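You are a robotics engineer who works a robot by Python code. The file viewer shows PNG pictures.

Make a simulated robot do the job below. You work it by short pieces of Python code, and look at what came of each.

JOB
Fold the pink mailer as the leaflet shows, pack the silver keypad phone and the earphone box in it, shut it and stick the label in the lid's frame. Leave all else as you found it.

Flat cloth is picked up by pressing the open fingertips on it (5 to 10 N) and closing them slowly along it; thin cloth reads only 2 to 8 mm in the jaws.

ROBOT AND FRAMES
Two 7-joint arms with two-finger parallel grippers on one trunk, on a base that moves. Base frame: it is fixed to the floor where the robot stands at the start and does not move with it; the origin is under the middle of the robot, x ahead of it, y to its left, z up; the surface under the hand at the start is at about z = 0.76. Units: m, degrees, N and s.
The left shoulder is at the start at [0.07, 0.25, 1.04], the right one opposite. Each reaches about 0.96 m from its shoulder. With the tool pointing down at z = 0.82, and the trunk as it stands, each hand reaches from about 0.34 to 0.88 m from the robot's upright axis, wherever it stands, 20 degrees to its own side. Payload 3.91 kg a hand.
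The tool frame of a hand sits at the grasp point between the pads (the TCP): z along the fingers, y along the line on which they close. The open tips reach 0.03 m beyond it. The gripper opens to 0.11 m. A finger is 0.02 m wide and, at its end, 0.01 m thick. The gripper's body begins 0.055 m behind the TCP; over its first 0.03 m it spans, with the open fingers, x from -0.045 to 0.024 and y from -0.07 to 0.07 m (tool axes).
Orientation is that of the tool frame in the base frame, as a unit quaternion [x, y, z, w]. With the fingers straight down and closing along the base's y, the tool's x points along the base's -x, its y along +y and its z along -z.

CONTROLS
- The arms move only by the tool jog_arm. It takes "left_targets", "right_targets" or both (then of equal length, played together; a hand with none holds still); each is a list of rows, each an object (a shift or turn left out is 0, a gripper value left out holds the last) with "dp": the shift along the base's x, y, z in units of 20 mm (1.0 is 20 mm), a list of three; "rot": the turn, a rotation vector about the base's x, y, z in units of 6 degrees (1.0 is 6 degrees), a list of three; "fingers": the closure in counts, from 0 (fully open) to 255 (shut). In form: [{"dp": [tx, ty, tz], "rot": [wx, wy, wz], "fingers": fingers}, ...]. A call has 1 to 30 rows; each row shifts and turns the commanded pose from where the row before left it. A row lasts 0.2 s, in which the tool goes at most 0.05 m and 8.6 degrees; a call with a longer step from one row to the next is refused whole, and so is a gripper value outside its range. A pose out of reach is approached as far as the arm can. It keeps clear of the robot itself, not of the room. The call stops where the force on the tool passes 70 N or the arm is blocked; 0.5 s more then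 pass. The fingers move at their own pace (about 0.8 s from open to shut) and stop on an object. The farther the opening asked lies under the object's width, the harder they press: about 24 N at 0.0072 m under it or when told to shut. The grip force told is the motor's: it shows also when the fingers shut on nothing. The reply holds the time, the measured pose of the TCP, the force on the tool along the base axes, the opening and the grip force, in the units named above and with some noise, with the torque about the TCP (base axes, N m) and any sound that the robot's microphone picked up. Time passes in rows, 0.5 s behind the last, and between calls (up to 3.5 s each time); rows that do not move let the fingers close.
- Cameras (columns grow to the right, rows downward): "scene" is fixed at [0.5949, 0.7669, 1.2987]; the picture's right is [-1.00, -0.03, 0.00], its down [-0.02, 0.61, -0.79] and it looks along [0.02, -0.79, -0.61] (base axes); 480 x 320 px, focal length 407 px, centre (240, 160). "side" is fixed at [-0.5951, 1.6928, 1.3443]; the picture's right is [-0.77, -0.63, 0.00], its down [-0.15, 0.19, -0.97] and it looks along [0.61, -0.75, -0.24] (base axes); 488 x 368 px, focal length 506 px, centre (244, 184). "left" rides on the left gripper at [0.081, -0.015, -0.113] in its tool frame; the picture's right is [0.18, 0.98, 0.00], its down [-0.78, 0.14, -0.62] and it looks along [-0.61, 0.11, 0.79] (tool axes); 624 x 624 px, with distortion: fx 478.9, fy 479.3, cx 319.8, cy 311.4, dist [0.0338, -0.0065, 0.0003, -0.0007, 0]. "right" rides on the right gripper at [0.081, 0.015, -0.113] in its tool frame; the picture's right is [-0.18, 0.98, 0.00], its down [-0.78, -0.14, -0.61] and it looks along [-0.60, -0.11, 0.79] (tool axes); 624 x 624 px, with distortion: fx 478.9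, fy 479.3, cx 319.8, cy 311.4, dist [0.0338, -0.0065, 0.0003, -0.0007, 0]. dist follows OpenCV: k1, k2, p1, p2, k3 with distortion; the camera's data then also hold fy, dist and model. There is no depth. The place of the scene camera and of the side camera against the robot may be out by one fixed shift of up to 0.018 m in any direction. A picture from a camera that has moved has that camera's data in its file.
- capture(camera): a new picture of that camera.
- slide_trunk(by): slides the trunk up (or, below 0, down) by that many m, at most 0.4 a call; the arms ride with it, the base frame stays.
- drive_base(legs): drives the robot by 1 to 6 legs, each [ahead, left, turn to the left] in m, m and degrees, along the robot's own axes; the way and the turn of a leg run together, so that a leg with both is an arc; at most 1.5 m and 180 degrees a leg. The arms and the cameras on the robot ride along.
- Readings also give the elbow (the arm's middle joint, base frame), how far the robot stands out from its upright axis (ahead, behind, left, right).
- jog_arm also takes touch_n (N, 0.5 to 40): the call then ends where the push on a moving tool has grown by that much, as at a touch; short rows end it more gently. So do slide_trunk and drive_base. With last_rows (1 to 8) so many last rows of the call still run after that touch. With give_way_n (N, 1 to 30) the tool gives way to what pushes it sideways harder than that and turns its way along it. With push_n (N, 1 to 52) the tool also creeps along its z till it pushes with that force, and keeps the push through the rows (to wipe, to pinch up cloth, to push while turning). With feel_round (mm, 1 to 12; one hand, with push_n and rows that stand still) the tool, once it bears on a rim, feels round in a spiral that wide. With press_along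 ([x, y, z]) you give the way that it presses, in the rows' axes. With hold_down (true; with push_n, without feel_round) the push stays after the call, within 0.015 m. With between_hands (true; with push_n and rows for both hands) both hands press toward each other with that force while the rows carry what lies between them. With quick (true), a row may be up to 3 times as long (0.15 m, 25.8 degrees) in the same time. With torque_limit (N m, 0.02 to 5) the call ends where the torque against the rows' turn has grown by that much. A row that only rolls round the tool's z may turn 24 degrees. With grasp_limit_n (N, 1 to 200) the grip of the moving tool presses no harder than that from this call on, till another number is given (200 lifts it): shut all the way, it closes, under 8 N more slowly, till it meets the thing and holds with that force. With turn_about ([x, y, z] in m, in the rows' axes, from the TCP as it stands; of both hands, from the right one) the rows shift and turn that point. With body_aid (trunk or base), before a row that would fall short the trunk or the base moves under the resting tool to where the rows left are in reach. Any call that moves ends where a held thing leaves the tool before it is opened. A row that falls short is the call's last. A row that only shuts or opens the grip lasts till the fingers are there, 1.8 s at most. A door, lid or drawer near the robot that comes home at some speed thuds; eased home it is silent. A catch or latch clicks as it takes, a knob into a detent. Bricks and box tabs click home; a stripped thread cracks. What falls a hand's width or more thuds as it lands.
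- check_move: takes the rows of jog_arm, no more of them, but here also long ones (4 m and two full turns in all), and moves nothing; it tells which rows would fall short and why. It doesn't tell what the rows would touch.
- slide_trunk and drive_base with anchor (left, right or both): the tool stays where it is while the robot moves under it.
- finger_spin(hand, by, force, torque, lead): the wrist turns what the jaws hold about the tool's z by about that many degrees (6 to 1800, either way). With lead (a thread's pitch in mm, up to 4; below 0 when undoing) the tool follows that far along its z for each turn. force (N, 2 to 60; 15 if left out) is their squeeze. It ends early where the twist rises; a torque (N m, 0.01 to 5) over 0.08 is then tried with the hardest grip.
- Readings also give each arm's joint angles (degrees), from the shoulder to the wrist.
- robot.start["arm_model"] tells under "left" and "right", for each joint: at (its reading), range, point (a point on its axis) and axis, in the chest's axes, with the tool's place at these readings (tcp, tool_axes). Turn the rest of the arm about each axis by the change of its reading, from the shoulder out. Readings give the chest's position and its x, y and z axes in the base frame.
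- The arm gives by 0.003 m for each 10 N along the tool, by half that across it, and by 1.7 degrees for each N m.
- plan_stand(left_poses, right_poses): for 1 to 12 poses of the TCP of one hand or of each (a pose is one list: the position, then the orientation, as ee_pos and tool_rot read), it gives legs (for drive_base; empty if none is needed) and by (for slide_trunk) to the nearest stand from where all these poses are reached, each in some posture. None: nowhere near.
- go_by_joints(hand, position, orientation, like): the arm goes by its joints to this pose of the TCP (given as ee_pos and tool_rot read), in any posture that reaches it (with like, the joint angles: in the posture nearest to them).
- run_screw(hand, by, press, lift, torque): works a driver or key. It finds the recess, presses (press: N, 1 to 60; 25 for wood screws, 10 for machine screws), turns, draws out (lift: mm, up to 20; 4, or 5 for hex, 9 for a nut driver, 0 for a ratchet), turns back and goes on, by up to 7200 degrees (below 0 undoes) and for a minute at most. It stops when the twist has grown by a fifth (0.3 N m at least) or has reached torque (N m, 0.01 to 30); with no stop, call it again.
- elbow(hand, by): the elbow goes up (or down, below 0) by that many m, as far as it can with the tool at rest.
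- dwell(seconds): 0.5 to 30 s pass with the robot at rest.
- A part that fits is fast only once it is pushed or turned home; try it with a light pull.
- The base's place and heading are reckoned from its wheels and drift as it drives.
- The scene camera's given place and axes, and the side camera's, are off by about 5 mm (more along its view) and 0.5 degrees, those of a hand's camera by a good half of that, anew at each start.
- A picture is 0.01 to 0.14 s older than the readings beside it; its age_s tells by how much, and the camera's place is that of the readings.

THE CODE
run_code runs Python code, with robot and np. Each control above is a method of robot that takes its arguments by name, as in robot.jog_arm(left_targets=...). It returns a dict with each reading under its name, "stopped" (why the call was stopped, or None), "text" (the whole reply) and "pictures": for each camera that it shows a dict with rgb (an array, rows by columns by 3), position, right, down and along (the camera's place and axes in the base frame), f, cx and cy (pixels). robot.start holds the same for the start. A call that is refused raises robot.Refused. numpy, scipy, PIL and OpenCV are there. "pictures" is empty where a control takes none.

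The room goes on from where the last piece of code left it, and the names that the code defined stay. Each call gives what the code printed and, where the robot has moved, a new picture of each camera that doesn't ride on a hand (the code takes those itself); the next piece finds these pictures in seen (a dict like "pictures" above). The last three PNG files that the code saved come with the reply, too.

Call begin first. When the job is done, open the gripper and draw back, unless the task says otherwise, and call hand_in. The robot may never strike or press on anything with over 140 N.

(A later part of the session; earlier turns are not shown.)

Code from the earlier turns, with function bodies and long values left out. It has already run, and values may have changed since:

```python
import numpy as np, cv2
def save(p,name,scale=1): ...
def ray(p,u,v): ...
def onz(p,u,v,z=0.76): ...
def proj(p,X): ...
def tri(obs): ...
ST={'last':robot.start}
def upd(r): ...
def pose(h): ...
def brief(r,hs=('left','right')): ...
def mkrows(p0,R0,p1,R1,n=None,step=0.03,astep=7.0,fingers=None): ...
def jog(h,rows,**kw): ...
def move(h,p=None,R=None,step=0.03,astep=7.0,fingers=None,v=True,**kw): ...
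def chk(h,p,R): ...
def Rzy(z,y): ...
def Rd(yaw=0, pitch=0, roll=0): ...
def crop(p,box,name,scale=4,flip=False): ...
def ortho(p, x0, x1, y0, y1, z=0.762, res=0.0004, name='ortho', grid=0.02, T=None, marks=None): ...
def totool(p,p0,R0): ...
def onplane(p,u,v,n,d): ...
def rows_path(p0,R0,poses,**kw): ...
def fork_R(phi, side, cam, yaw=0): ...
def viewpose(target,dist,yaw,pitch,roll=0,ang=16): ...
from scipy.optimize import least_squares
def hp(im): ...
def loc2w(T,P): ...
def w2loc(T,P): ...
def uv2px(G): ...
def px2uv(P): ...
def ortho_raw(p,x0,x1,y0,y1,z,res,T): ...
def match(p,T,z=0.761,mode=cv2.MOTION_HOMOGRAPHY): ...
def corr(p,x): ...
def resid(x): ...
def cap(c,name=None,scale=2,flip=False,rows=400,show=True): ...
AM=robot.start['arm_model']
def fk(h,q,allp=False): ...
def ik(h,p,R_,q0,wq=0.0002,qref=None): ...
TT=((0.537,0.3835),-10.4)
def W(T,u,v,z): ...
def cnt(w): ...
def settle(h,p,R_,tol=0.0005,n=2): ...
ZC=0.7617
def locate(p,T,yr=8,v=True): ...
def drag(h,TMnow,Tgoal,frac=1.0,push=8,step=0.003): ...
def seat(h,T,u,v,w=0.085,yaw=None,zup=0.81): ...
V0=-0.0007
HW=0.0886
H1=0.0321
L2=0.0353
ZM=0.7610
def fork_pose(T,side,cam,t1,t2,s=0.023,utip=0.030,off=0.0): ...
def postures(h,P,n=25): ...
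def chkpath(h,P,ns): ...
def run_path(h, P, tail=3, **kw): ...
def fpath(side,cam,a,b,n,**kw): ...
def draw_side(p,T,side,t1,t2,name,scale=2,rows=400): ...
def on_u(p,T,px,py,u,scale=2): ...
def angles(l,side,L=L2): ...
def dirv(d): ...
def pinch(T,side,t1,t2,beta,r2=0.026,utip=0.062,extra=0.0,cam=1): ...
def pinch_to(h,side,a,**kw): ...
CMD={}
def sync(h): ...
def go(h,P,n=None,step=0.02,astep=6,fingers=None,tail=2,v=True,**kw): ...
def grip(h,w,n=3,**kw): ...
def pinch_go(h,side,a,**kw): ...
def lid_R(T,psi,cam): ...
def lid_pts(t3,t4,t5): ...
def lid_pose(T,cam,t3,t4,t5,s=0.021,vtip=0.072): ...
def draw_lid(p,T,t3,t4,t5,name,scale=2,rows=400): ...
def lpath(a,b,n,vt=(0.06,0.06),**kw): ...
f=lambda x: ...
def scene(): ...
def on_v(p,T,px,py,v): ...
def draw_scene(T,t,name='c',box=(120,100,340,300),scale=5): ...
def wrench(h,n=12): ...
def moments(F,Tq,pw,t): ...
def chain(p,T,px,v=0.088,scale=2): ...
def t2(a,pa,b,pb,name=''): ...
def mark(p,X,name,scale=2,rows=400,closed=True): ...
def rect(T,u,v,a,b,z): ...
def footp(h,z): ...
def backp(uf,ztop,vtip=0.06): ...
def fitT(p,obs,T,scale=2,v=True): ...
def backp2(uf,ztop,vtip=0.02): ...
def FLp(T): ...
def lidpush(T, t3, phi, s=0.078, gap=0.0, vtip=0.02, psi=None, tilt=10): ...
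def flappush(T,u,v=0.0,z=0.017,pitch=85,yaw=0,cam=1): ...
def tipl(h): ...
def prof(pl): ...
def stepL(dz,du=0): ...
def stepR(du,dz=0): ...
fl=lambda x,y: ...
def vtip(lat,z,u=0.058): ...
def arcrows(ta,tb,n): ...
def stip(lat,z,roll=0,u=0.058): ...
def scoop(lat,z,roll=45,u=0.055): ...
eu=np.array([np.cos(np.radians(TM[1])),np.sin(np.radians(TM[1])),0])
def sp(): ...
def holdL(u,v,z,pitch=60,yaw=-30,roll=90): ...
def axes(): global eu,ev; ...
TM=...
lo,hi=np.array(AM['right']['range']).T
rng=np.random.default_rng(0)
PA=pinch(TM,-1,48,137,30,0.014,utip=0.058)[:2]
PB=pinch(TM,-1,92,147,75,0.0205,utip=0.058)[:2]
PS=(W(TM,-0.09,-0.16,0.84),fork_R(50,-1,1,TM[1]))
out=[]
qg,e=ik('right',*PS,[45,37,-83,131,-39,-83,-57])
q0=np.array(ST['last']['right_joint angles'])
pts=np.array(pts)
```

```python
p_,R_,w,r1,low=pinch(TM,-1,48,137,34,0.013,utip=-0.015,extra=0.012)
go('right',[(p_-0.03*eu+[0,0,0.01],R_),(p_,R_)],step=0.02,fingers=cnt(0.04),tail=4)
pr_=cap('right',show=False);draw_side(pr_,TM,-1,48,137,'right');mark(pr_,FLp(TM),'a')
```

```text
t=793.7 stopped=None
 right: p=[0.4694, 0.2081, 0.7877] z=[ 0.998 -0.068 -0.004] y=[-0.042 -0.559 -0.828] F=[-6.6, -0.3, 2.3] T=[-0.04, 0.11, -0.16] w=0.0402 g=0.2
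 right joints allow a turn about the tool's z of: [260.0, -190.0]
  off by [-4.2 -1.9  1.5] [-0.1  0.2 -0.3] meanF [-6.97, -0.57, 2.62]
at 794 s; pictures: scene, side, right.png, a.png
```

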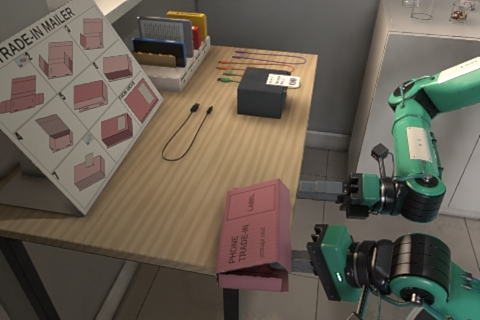

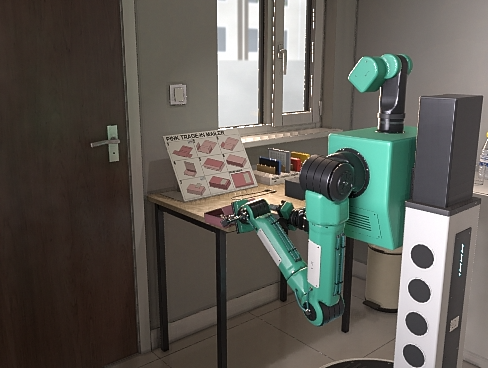

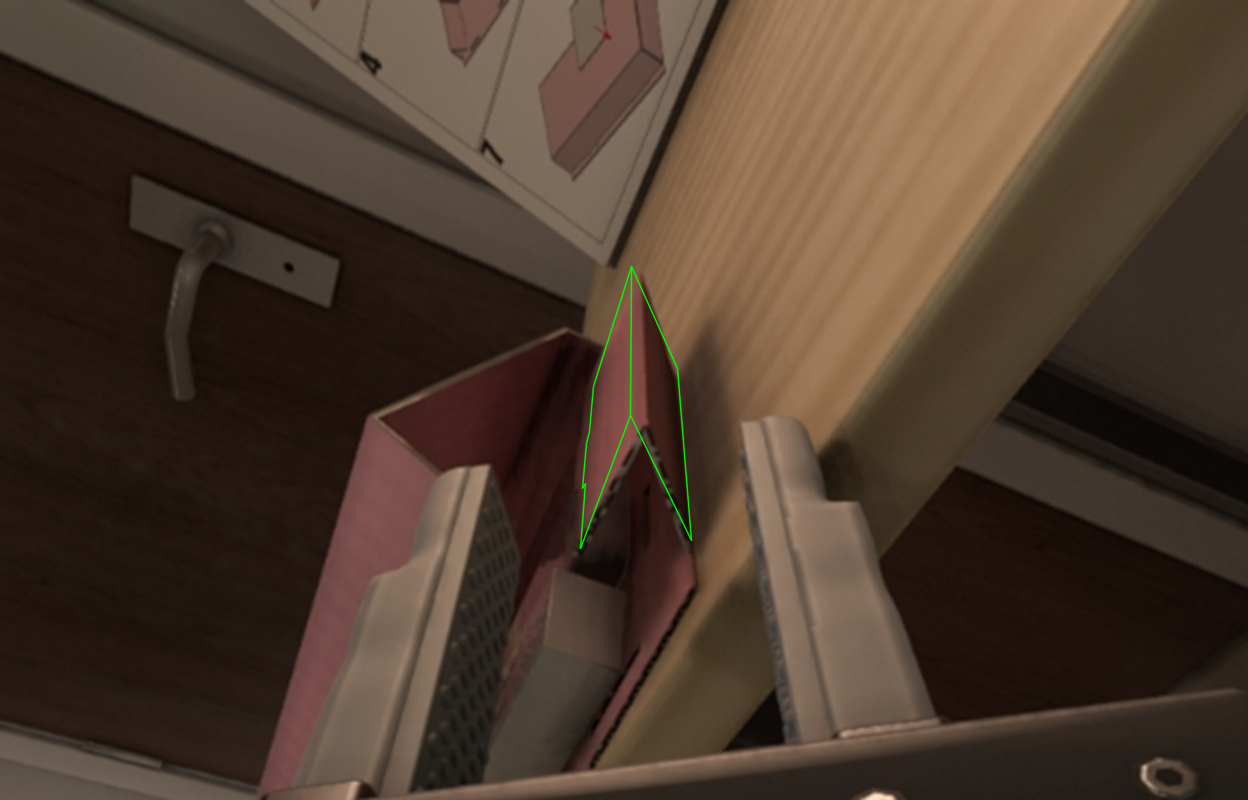

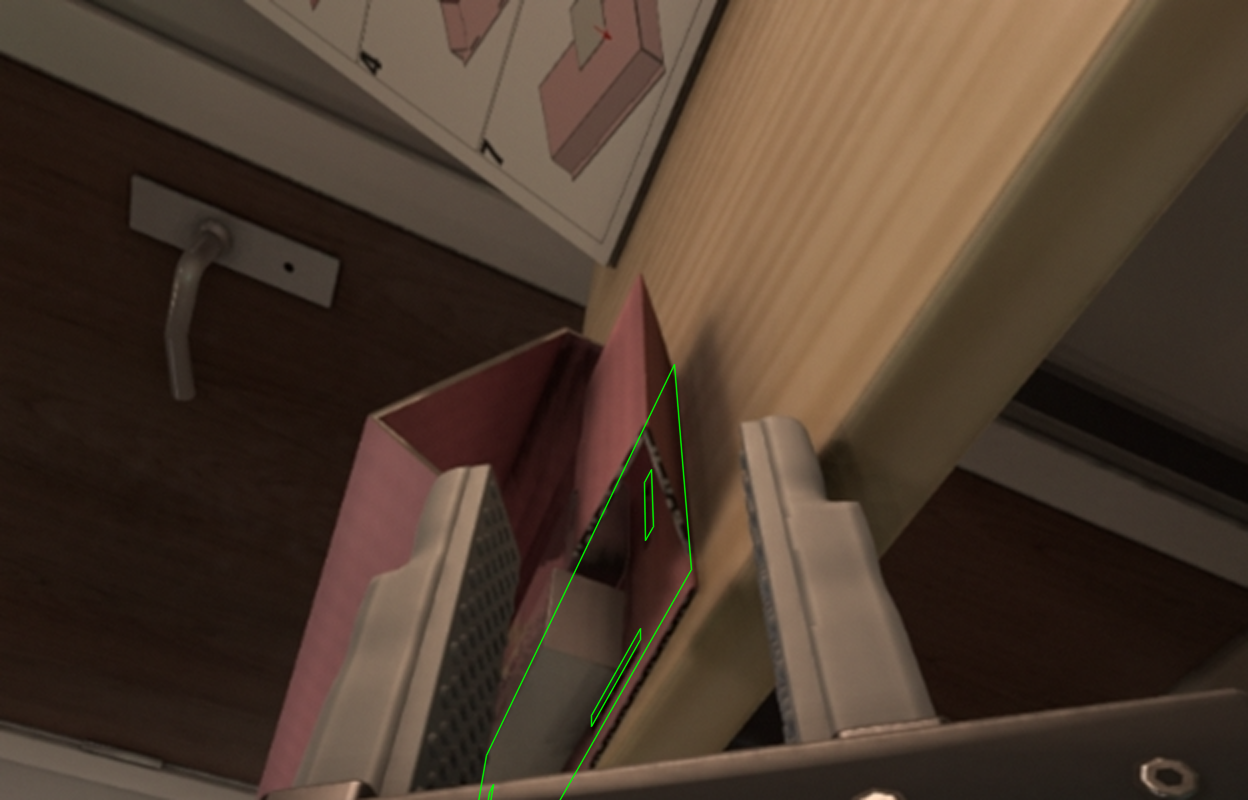

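```python
go('right',(CMD['right'][0]-0.015*eu+[0,0,0.003],None),n=2,tail=2)
grip('right',0.021,n=4)
pr_=cap('right',show=False);draw_side(pr_,TM,-1,44,137,'right');crop(pr_,(220,120,420,340),'c',5)
print(w2loc(TM,pose('right')[0]))
```

```text
t=794.8 stopped=None
 right: p=[0.4564, 0.2092, 0.7892] z=[ 0.998 -0.065 -0.004] y=[-0.04  -0.56  -0.827] F=[0.0, -0.3, 0.7] T=[-0.01, 0.01, -0.01] w=0.0406 g=0.0
 right joints allow a turn about the tool's z of: [260.0, -190.0]
  off by [-2.2 -1.7 -0. ] [-0.1  0.2 -0.2] meanF [-0.17, -0.22, 0.2]
t=796.6 stopped=None
 right: p=[0.4559, 0.2096, 0.7893] z=[ 0.998 -0.066  0.003] y=[-0.034 -0.558 -0.829] F=[0.0, -0.4, -0.4] T=[-0.03, 0.01, -0.05] w=0.0216 g=0.0
 right joints allow a turn about the tool's z of: [260.0, -190.0]
[[-0.0626 -0.1105  0.7893]]
at 797 s; pictures: scene, side, right.png, c.png
```

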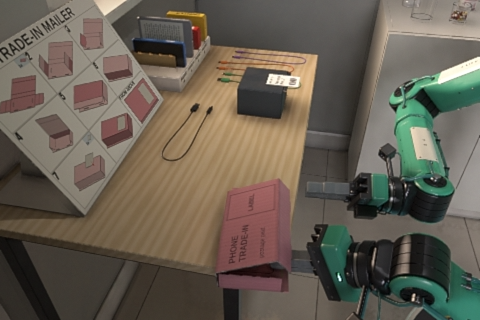

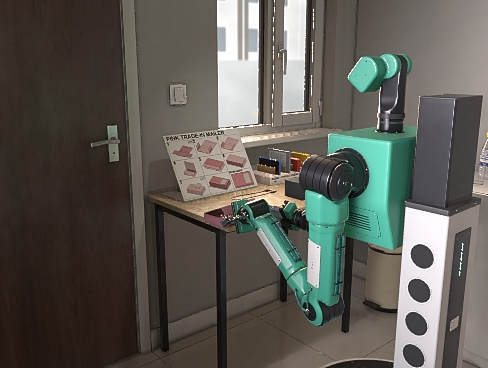

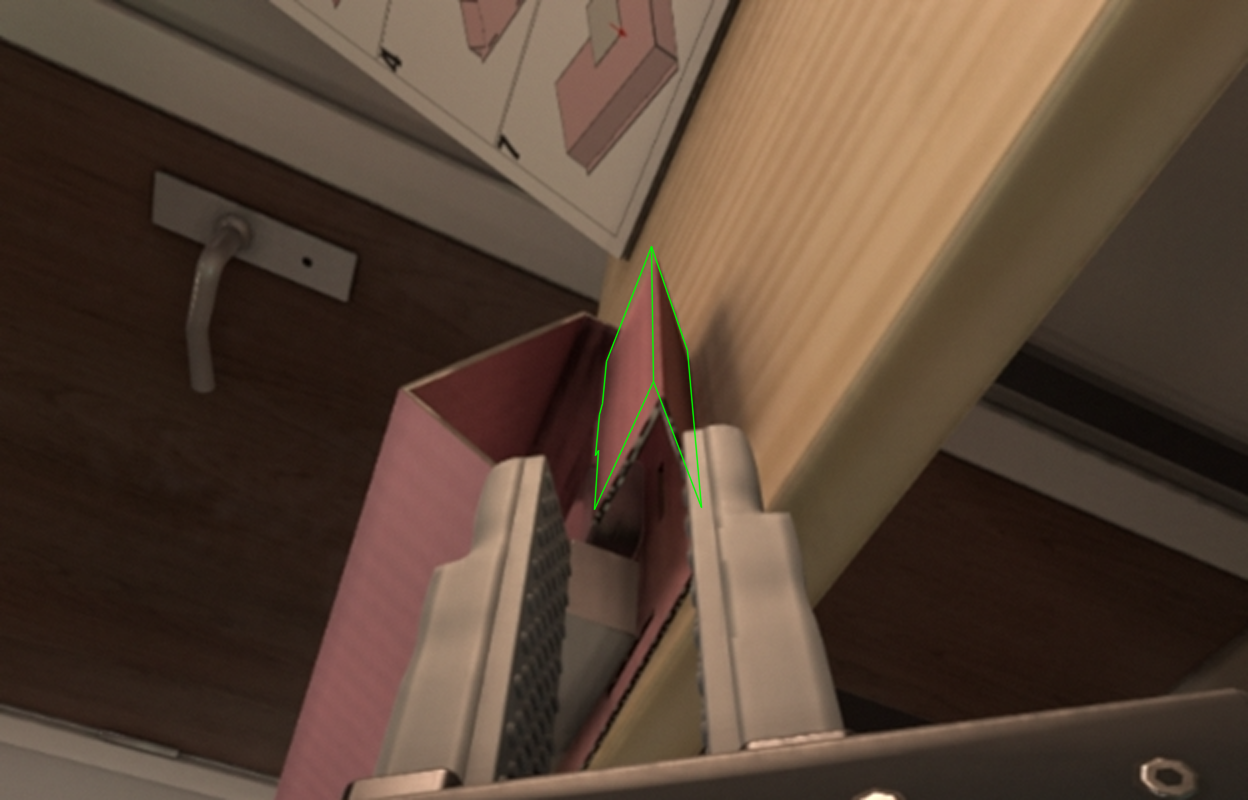

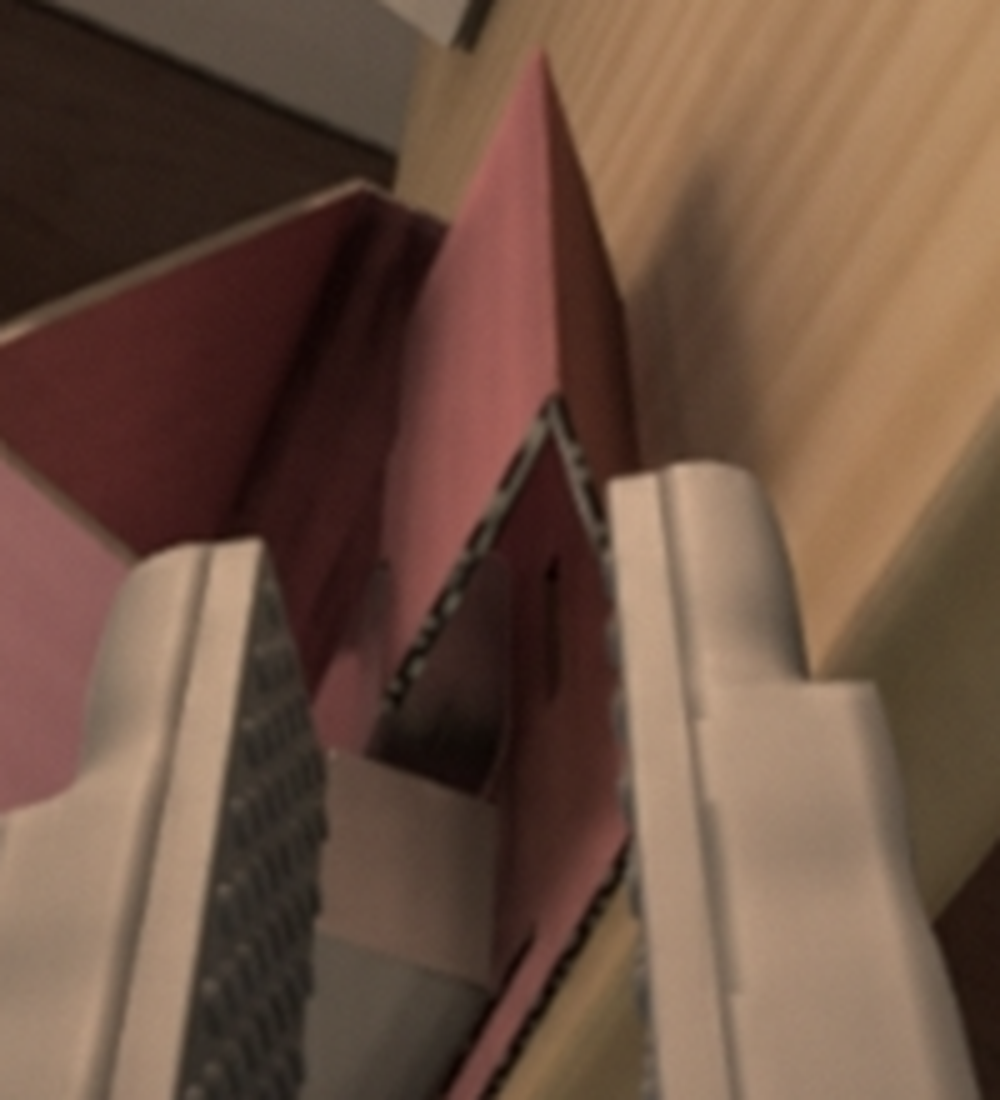

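```python
def sidept(T,side,t1,t2,u,s1,s2):
    a=s1*np.cos(np.radians(t1))+s2*np.cos(np.radians(t1+t2));z=s1*np.sin(np.radians(t1))+s2*np.sin(np.radians(t1+t2))
    return W(T,u,V0+side*(HW+a),ZM+z)
def fitside(p,side,obs,extra,T,t0):
    U=np.array([o[1] for o in obs]+[o[1] for o in extra])/2-0.25
    def f(x):
        Tt=((x[0],x[1]),x[2]);X=[sidept(Tt,side,x[3],x[4],*o[0]) for o in obs]+[W(Tt,*o[0]) for o in extra]
        return np.r_[(proj(p,np.array(X))-U).ravel(),(x[0]-T[0][0])/0.004,(x[1]-T[0][1])/0.004,(x[2]-T[1])/1.0]
    s_=least_squares(f,[*T[0],T[1],*t0],x_scale=[.001,.001,.3,1,1]);x=s_.x
    print(np.round(x,4),np.round(f(x),1),'moved',w2loc(T,[x[0],x[1],0])[0,:2]);return (x[:2],x[2]),x[3:]
c2=lambda x,y:(440+x/2.5,240+y/2.5)
Tn,ta=fitside(pr_,-1,[((0.0115,H1,0),c2(552,402)),((0.104,H1,0),c2(541,55)),((0.0147,H1,L2),c2(390,706)),((0.104,0,0),c2(620,300))],[((0.009,-0.063,ZC),c2(535,925)),((0.073,-0.0693,ZC),c2(552,560)),((0.043,-0.0693,ZC),c2(551,700))],TM,(44,137))
draw_side(pr_,Tn,-1,*ta,'right')
print(w2loc(Tn,W(TM,0,-0.089,0)),w2loc(Tn,W(TM,0.1,-0.089,0)))
```

```text
[  0.5194   0.3174  -3.4341  41.0487 139.2745] [-0.9 -2.9 -0.7 -3.4 -0.2  0.4 -0.9  0.5 -2.1  2.9 -1.5  0.3 -0.7 -0.2
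 -1.5  0.4  0.1] moved [-0.006   0.0011]
[[ 0.0057 -0.0901  0.    ]] [[ 0.1057 -0.0903  0.    ]]
at 797 s; pictures: right.png
```

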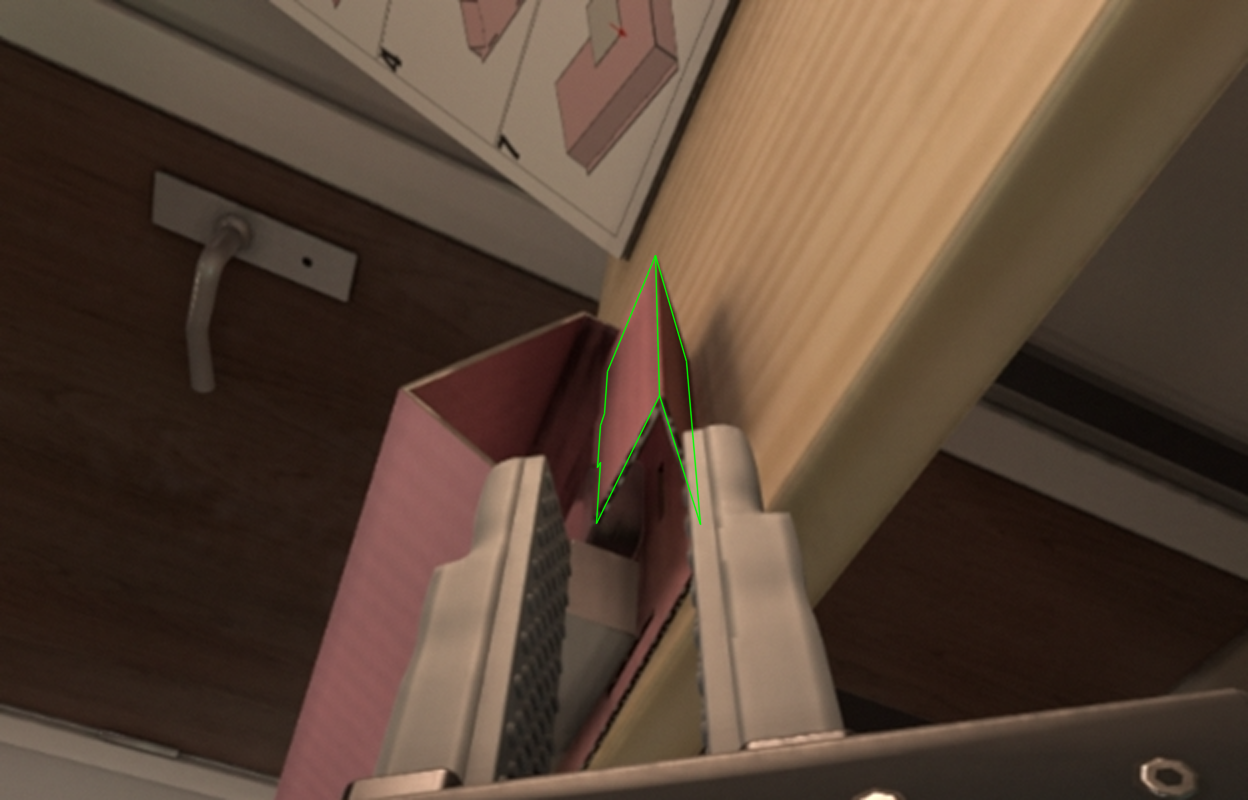

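```python
TM=(W(Tn,0.001,0,0)[:2],Tn[1]);axes()
pL,RL=pose('left');CMD['left']=(pL,RL);yl=RL.apply([0,1,0])
go('left',(pL+0.005*yl,RL),n=2,tail=0,v=False)
go('left',(pL+0.016*yl,RL),n=3,tail=2,v=False)
grip('left',0.022,n=4)
r=jog('left',[{'dp':[0,0,-0.05]}]*12,touch_n=2);print(tipl('left'),r['stopped'])
r=jog('left',[{}]*8,push_n=6.5,press_along=[0,0,-1],hold_down=True);brief(r,['left'])
cap('left');pr_=cap('right',show=False);draw_side(pr_,TM,-1,42,138,'right')
for a in [(42,138,25,0.011),(50,138,32,0.013),(60,138,42,0.016),(70,138,51,0.019)]:
    print(a,np.round(pinch(TM,-1,*a,utip=0.058,extra=0.007)[2:],4))
```

```text
t=800.0 stopped=None
 left: p=[0.5348, 0.3614, 0.7919] z=[ 0.828 -0.368 -0.422] y=[ 0.388 -0.168  0.906] F=[1.1, -1.0, 3.0] T=[-0.05, -0.08, -0.02] w=0.0215 g=0.1
 left joints allow a turn about the tool's z of: [210.0, 0.0]
[0.0368 0.0355 0.0184] stopped in row 3 (left hand): the force on the tool changed by as much as was asked; the commanded pose now lies on the row's line, as far along as the tool got
t=802.9 stopped=None
 left: p=[0.535, 0.3615, 0.7931] z=[ 0.832 -0.371 -0.413] y=[ 0.379 -0.164  0.911] F=[0.9, -1.3, 6.7] T=[-0.06, -0.16, 0.01] w=0.0206 g=0.0
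 left joints allow a turn about the tool's z of: [210.0, 0.0]
(42, 138, 25, 0.011) [0.0162 0.0103 0.0042]
(50, 138, 32, 0.013) [0.0176 0.0124 0.0055]
(60, 138, 42, 0.016) [0.0197 0.0153 0.0064]
(70, 138, 51, 0.019) [0.0219 0.0184 0.0062]
at 803 s; pictures: scene, side, left.png, right.png
```

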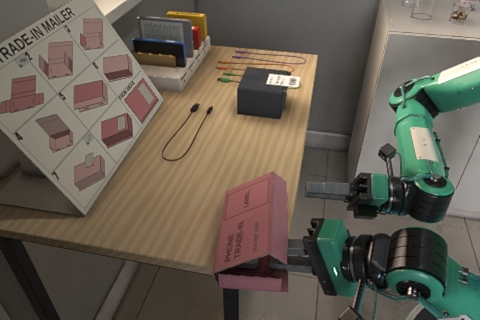

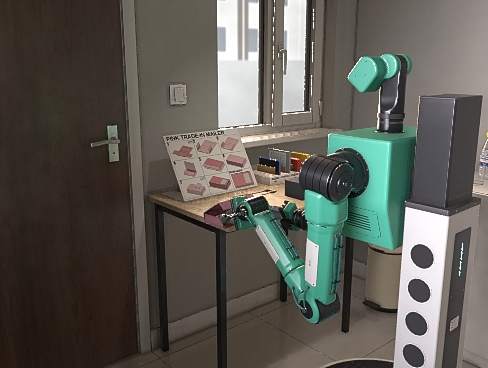

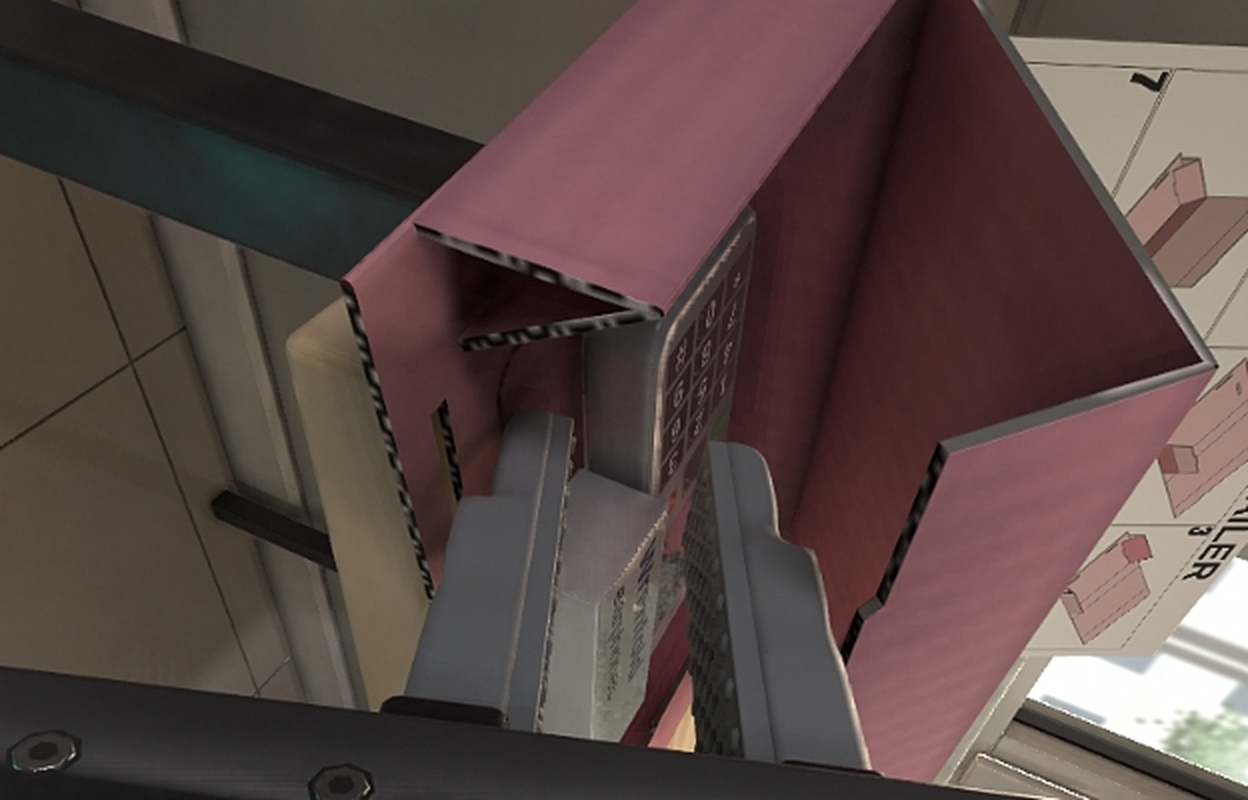

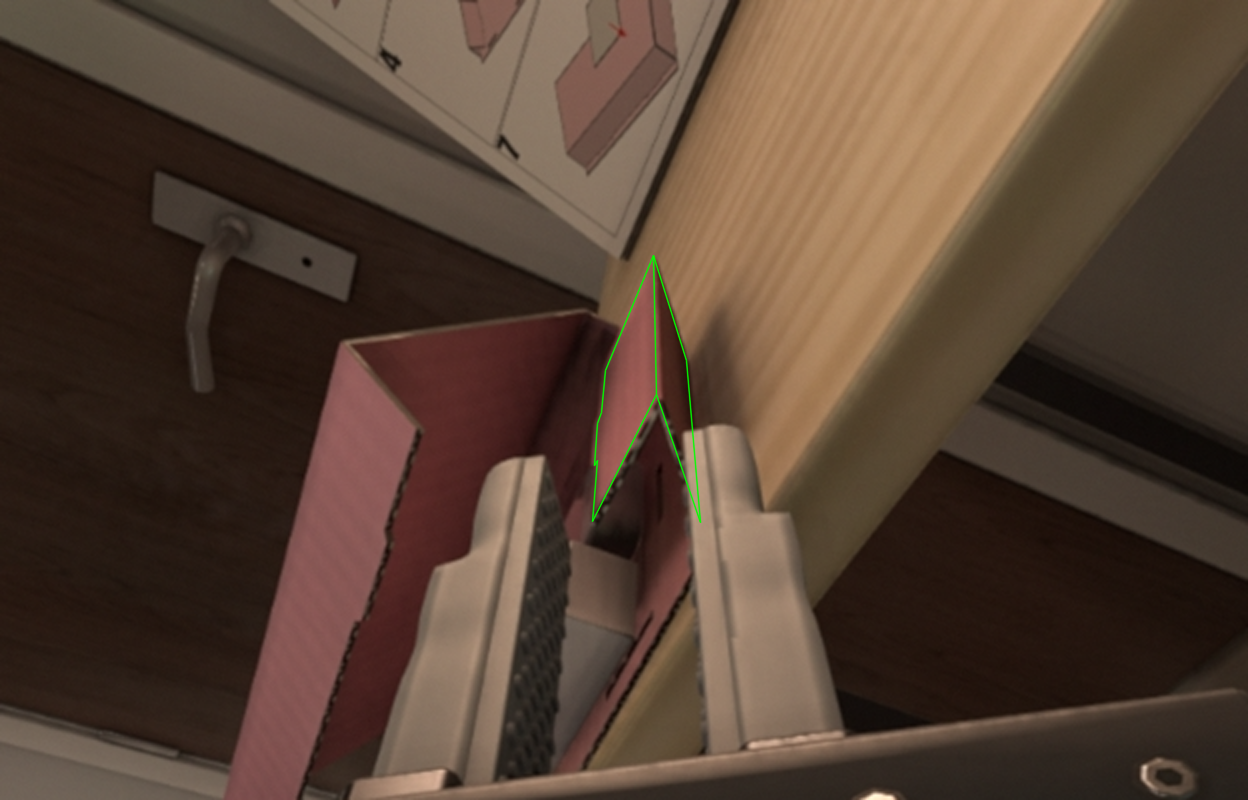

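```python
def pusher(t1,r,gap,beta,w=0.0216,utip=0.055):
    c=r*dirv(t1)+(0.0008+gap)*dirv(t1-90)+0.01*dirv(beta)+w/2*dirv(beta+90)
    lowz=(r*dirv(t1)+(0.0008+gap)*dirv(t1-90)+0.015*dirv(beta-90))[1]+0.001
    return (W(TM,utip-0.03,V0-(HW+c[0]),ZM+c[1]),fork_R(beta,-1,1,TM[1])),lowz
P0,lz=pusher(42,0.027,0.003,42,utip=-0.005);print(lz)
go('right',P0,step=0.01,tail=4)
pr_=cap('right',show=False);draw_side(pr_,TM,-1,42,138,'a')
r=go('right',pusher(42,0.027,0.003,42,utip=0.052)[0],step=0.006,tail=2,touch_n=3)
pr_=cap('right',show=False);draw_side(pr_,TM,-1,42,138,'right')
```

```text
0.0050954036527141615
t=804.4 stopped=None
 right: p=[0.4757, 0.2073, 0.7925] z=[ 0.998 -0.064  0.007] y=[-0.037 -0.666 -0.745] F=[0.6, -0.2, 1.1] T=[0.01, -0.01, -0.04] w=0.0216 g=0.0
 right joints allow a turn about the tool's z of: [260.0, -180.0]
  off by [-3.1 -0.3  1.5] [ 0.2 -0.4 -0.2] meanF [0.15, 0.09, 0.29]
t=807.3 stopped=None
 right: p=[0.5342, 0.204, 0.7917] z=[ 0.998 -0.064  0.008] y=[-0.036 -0.665 -0.746] F=[-0.5, -0.4, -0.5] T=[0.06, -0.03, 0.05] w=0.0216 g=0.1
 right joints allow a turn about the tool's z of: [230.0, -180.0]
  off by [-1.5 -0.1  0.7] [ 0.2 -0.5 -0.2] meanF [-0.07, -0.02, -0.09]
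at 807 s; pictures: scene, side, a.png, right.png
```

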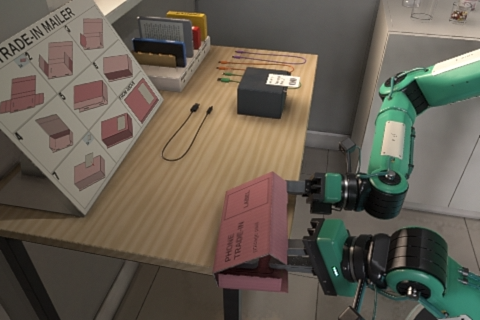

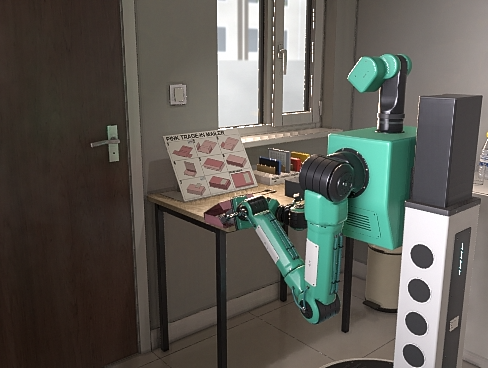

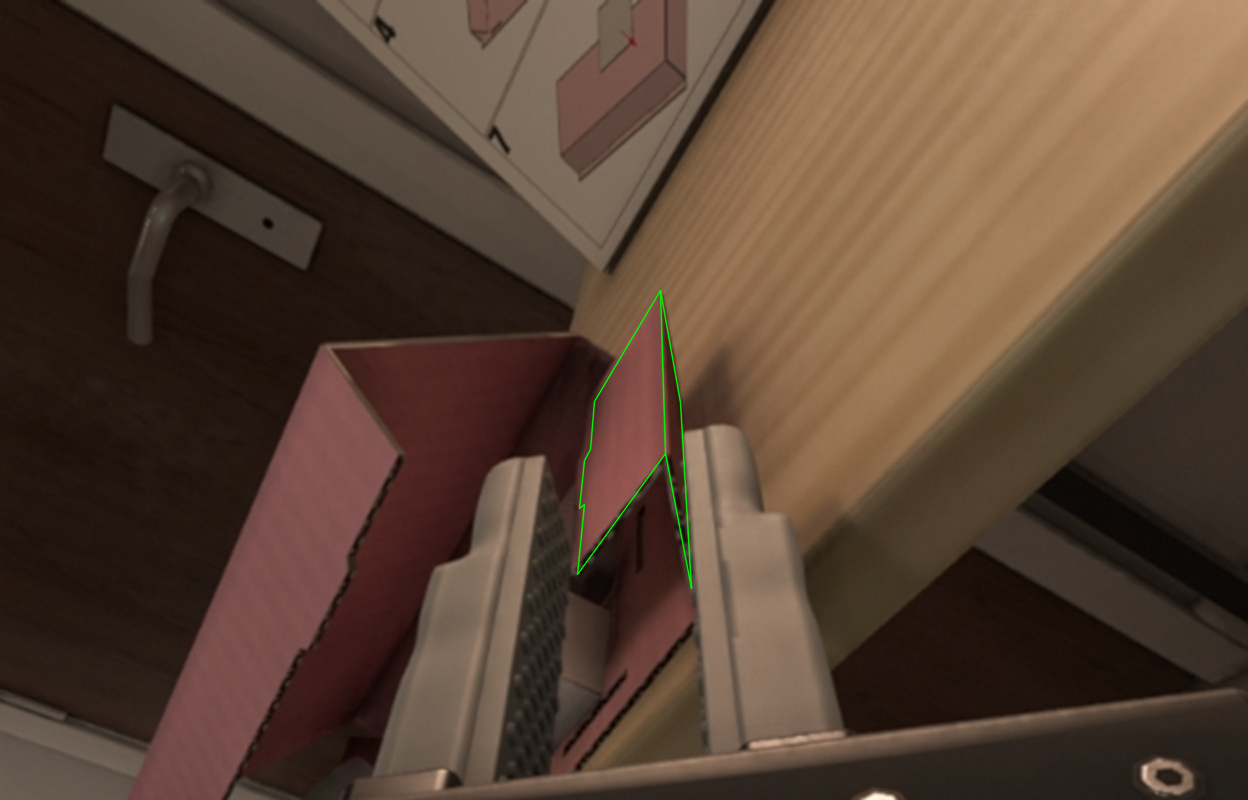

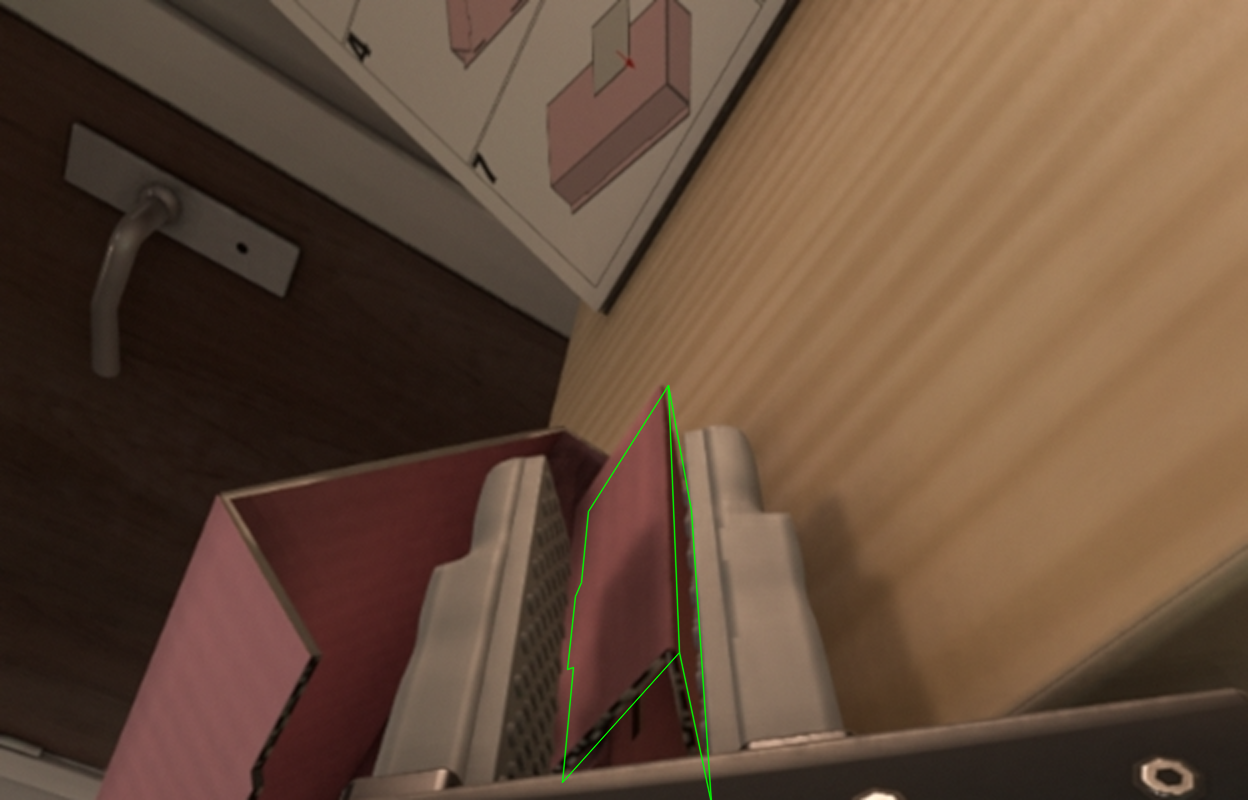

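```python
P=[pusher(t,r_,0.0,b,utip=0.056)[0] for t,r_,b in [(46,0.027,44),(52,0.0255,47),(58,0.0235,50),(64,0.021,53),(70,0.019,56),(76,0.017,60)]]
go('right',P,n=2,tail=4);print(ST['last']['left_mean force'])
pr_=cap('right',show=False);draw_side(pr_,TM,-1,76,138,'a')
pinch_go('right',-1,(86,139,65,.0205),utip=0.058,extra=0.001)
pr_=cap('right',show=False);draw_side(pr_,TM,-1,86,139,'right');cap('left')
```

```text
t=810.6 stopped=None
 right: p=[0.5386, 0.2254, 0.7913] z=[ 0.998 -0.064  0.008] y=[-0.051 -0.864 -0.5  ] F=[0.2, -0.9, -0.1] T=[-0.02, -0.01, -0.01] w=0.0216 g=0.3
 right joints allow a turn about the tool's z of: [240.0, -170.0]
  off by [-2.4 -0.7 -0.1] [ 0.  -0.5 -0.2] meanF [0.05, -1.38, -0.04]
[1.42, -0.71, 6.06]
want w 0.0169 r1 0.0206
t=812.1 stopped=None
 right: p=[0.5407, 0.2274, 0.7862] z=[ 0.998 -0.059  0.007] y=[-0.051 -0.905 -0.423] F=[-0.6, -1.8, 0.1] T=[0.01, 0.01, -0.04] w=0.0173 g=0.7
 right joints allow a turn about the tool's z of: [240.0, -160.0]
  off by [-2.4 -0.5  0.9] [-0.  -0.4  0. ] meanF [0.05, -1.56, 0.07]
at 812 s; pictures: scene, side, a.png, right.png, left.png
```

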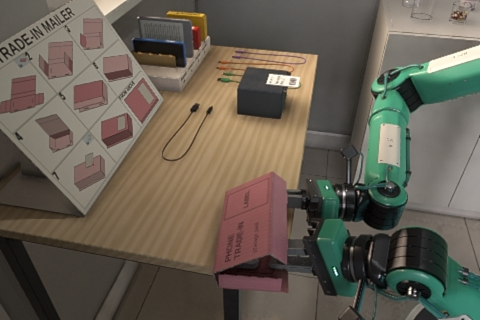

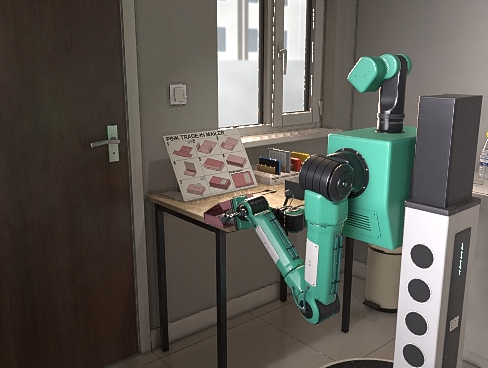

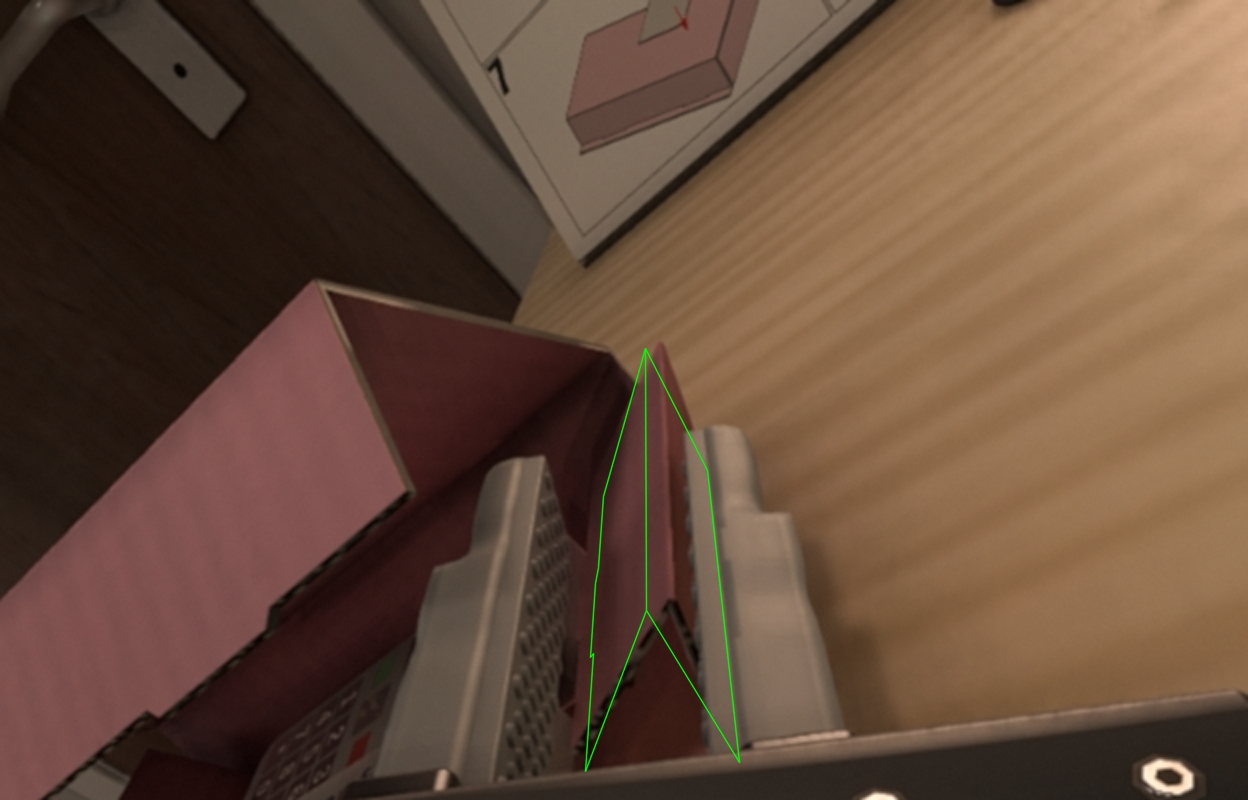

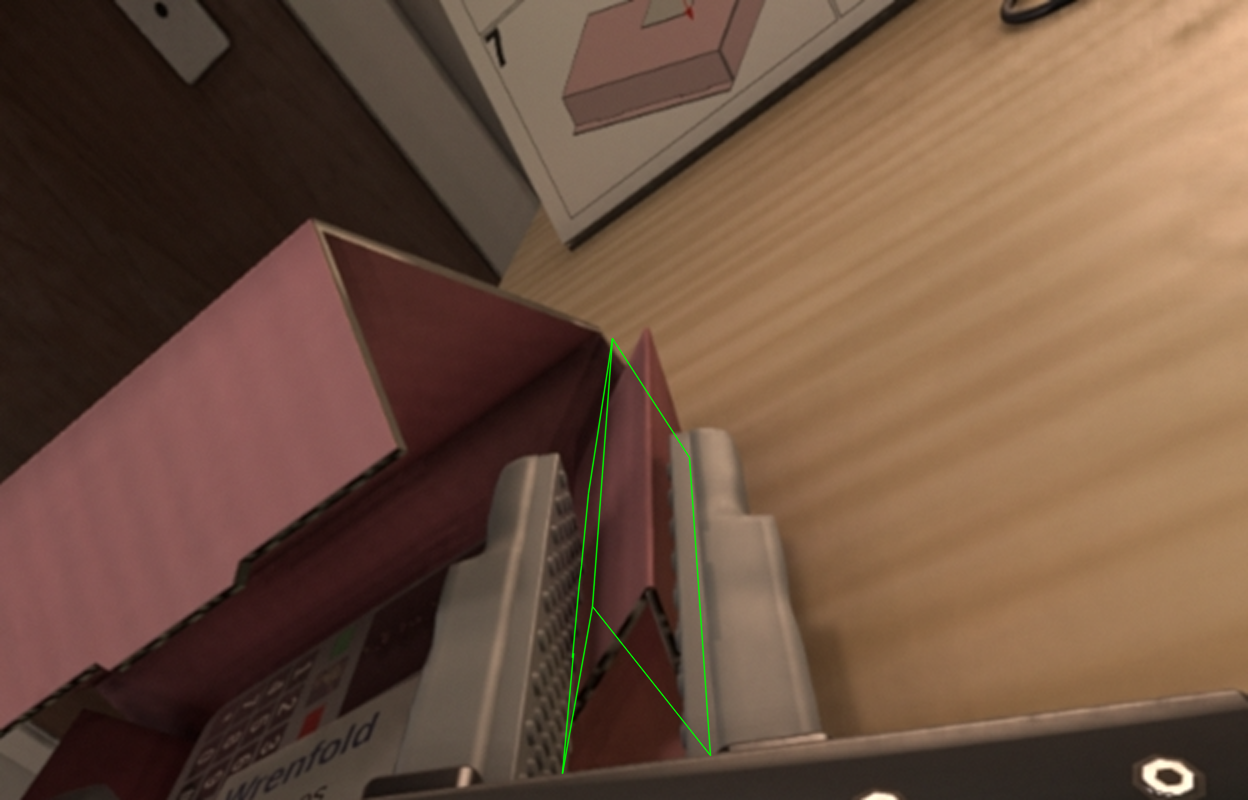

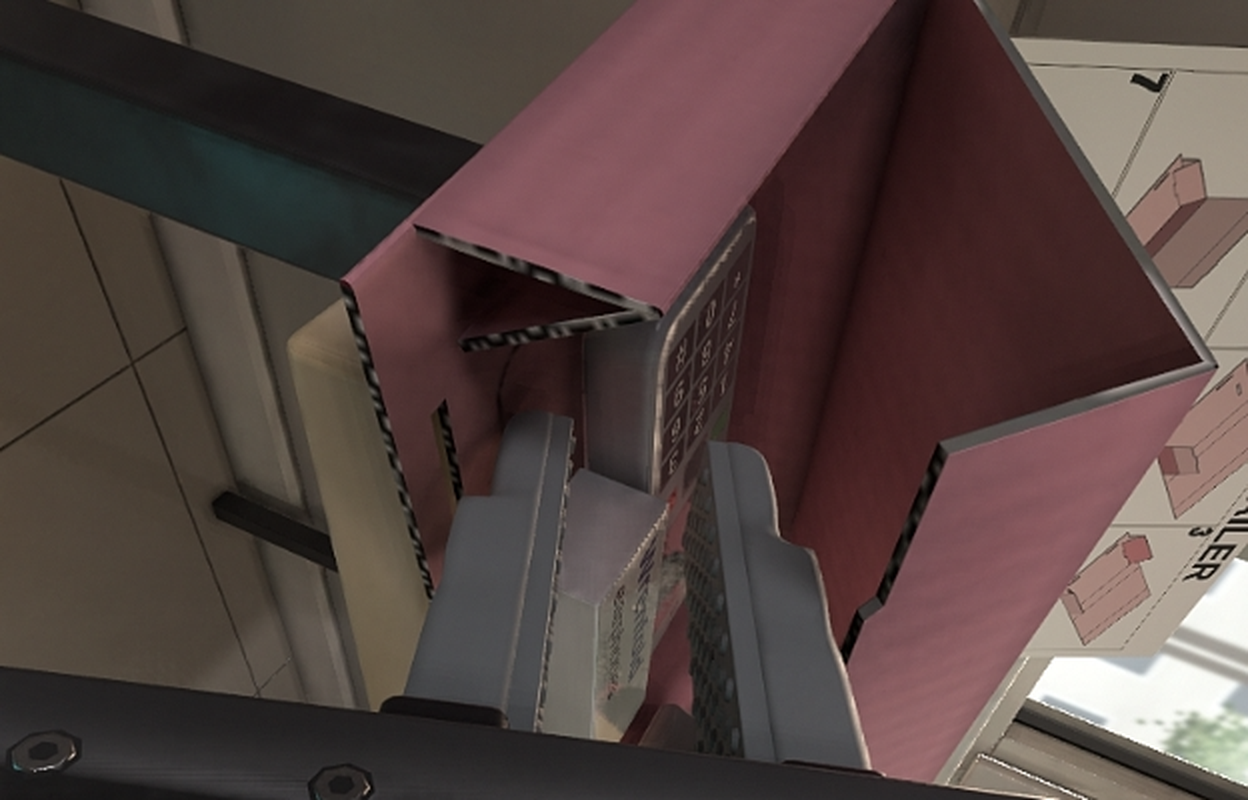

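```python
print(on_u(pr_,TM,649,592,0.0115),on_u(pr_,TM,647,330,0.104),on_u(pr_,TM,603,330,0.112),on_u(pr_,TM,403,452,0.003))
TM=(W(TM,0,0.0022,0)[:2],TM[1])
pinch_go('right',-1,(87,139,67,.0195),utip=0.058,extra=0.002)
pr_=cap('right',show=False);draw_side(pr_,TM,-1,87,139,'right')
```

```text
[ 0.0115 -0.0989  0.0295] [ 0.104  -0.0984  0.0292] [ 0.112  -0.089   0.0321] [ 0.003  -0.0916  0.0646]
want w 0.0171 r1 0.0194
t=813.6 stopped=None
 right: p=[0.5419, 0.2303, 0.7865] z=[ 0.998 -0.06   0.007] y=[-0.053 -0.92  -0.387] F=[-0.7, -2.1, 0.0] T=[-0.04, -0.04, -0.02] w=0.0171 g=1.2
 right joints allow a turn about the tool's z of: [250.0, -160.0]
  off by [-1.3 -0.   0.2] [-0.2 -0.4 -0. ] meanF [0.6, -2.06, 0.16]
at 814 s; pictures: scene, side, right.png
```

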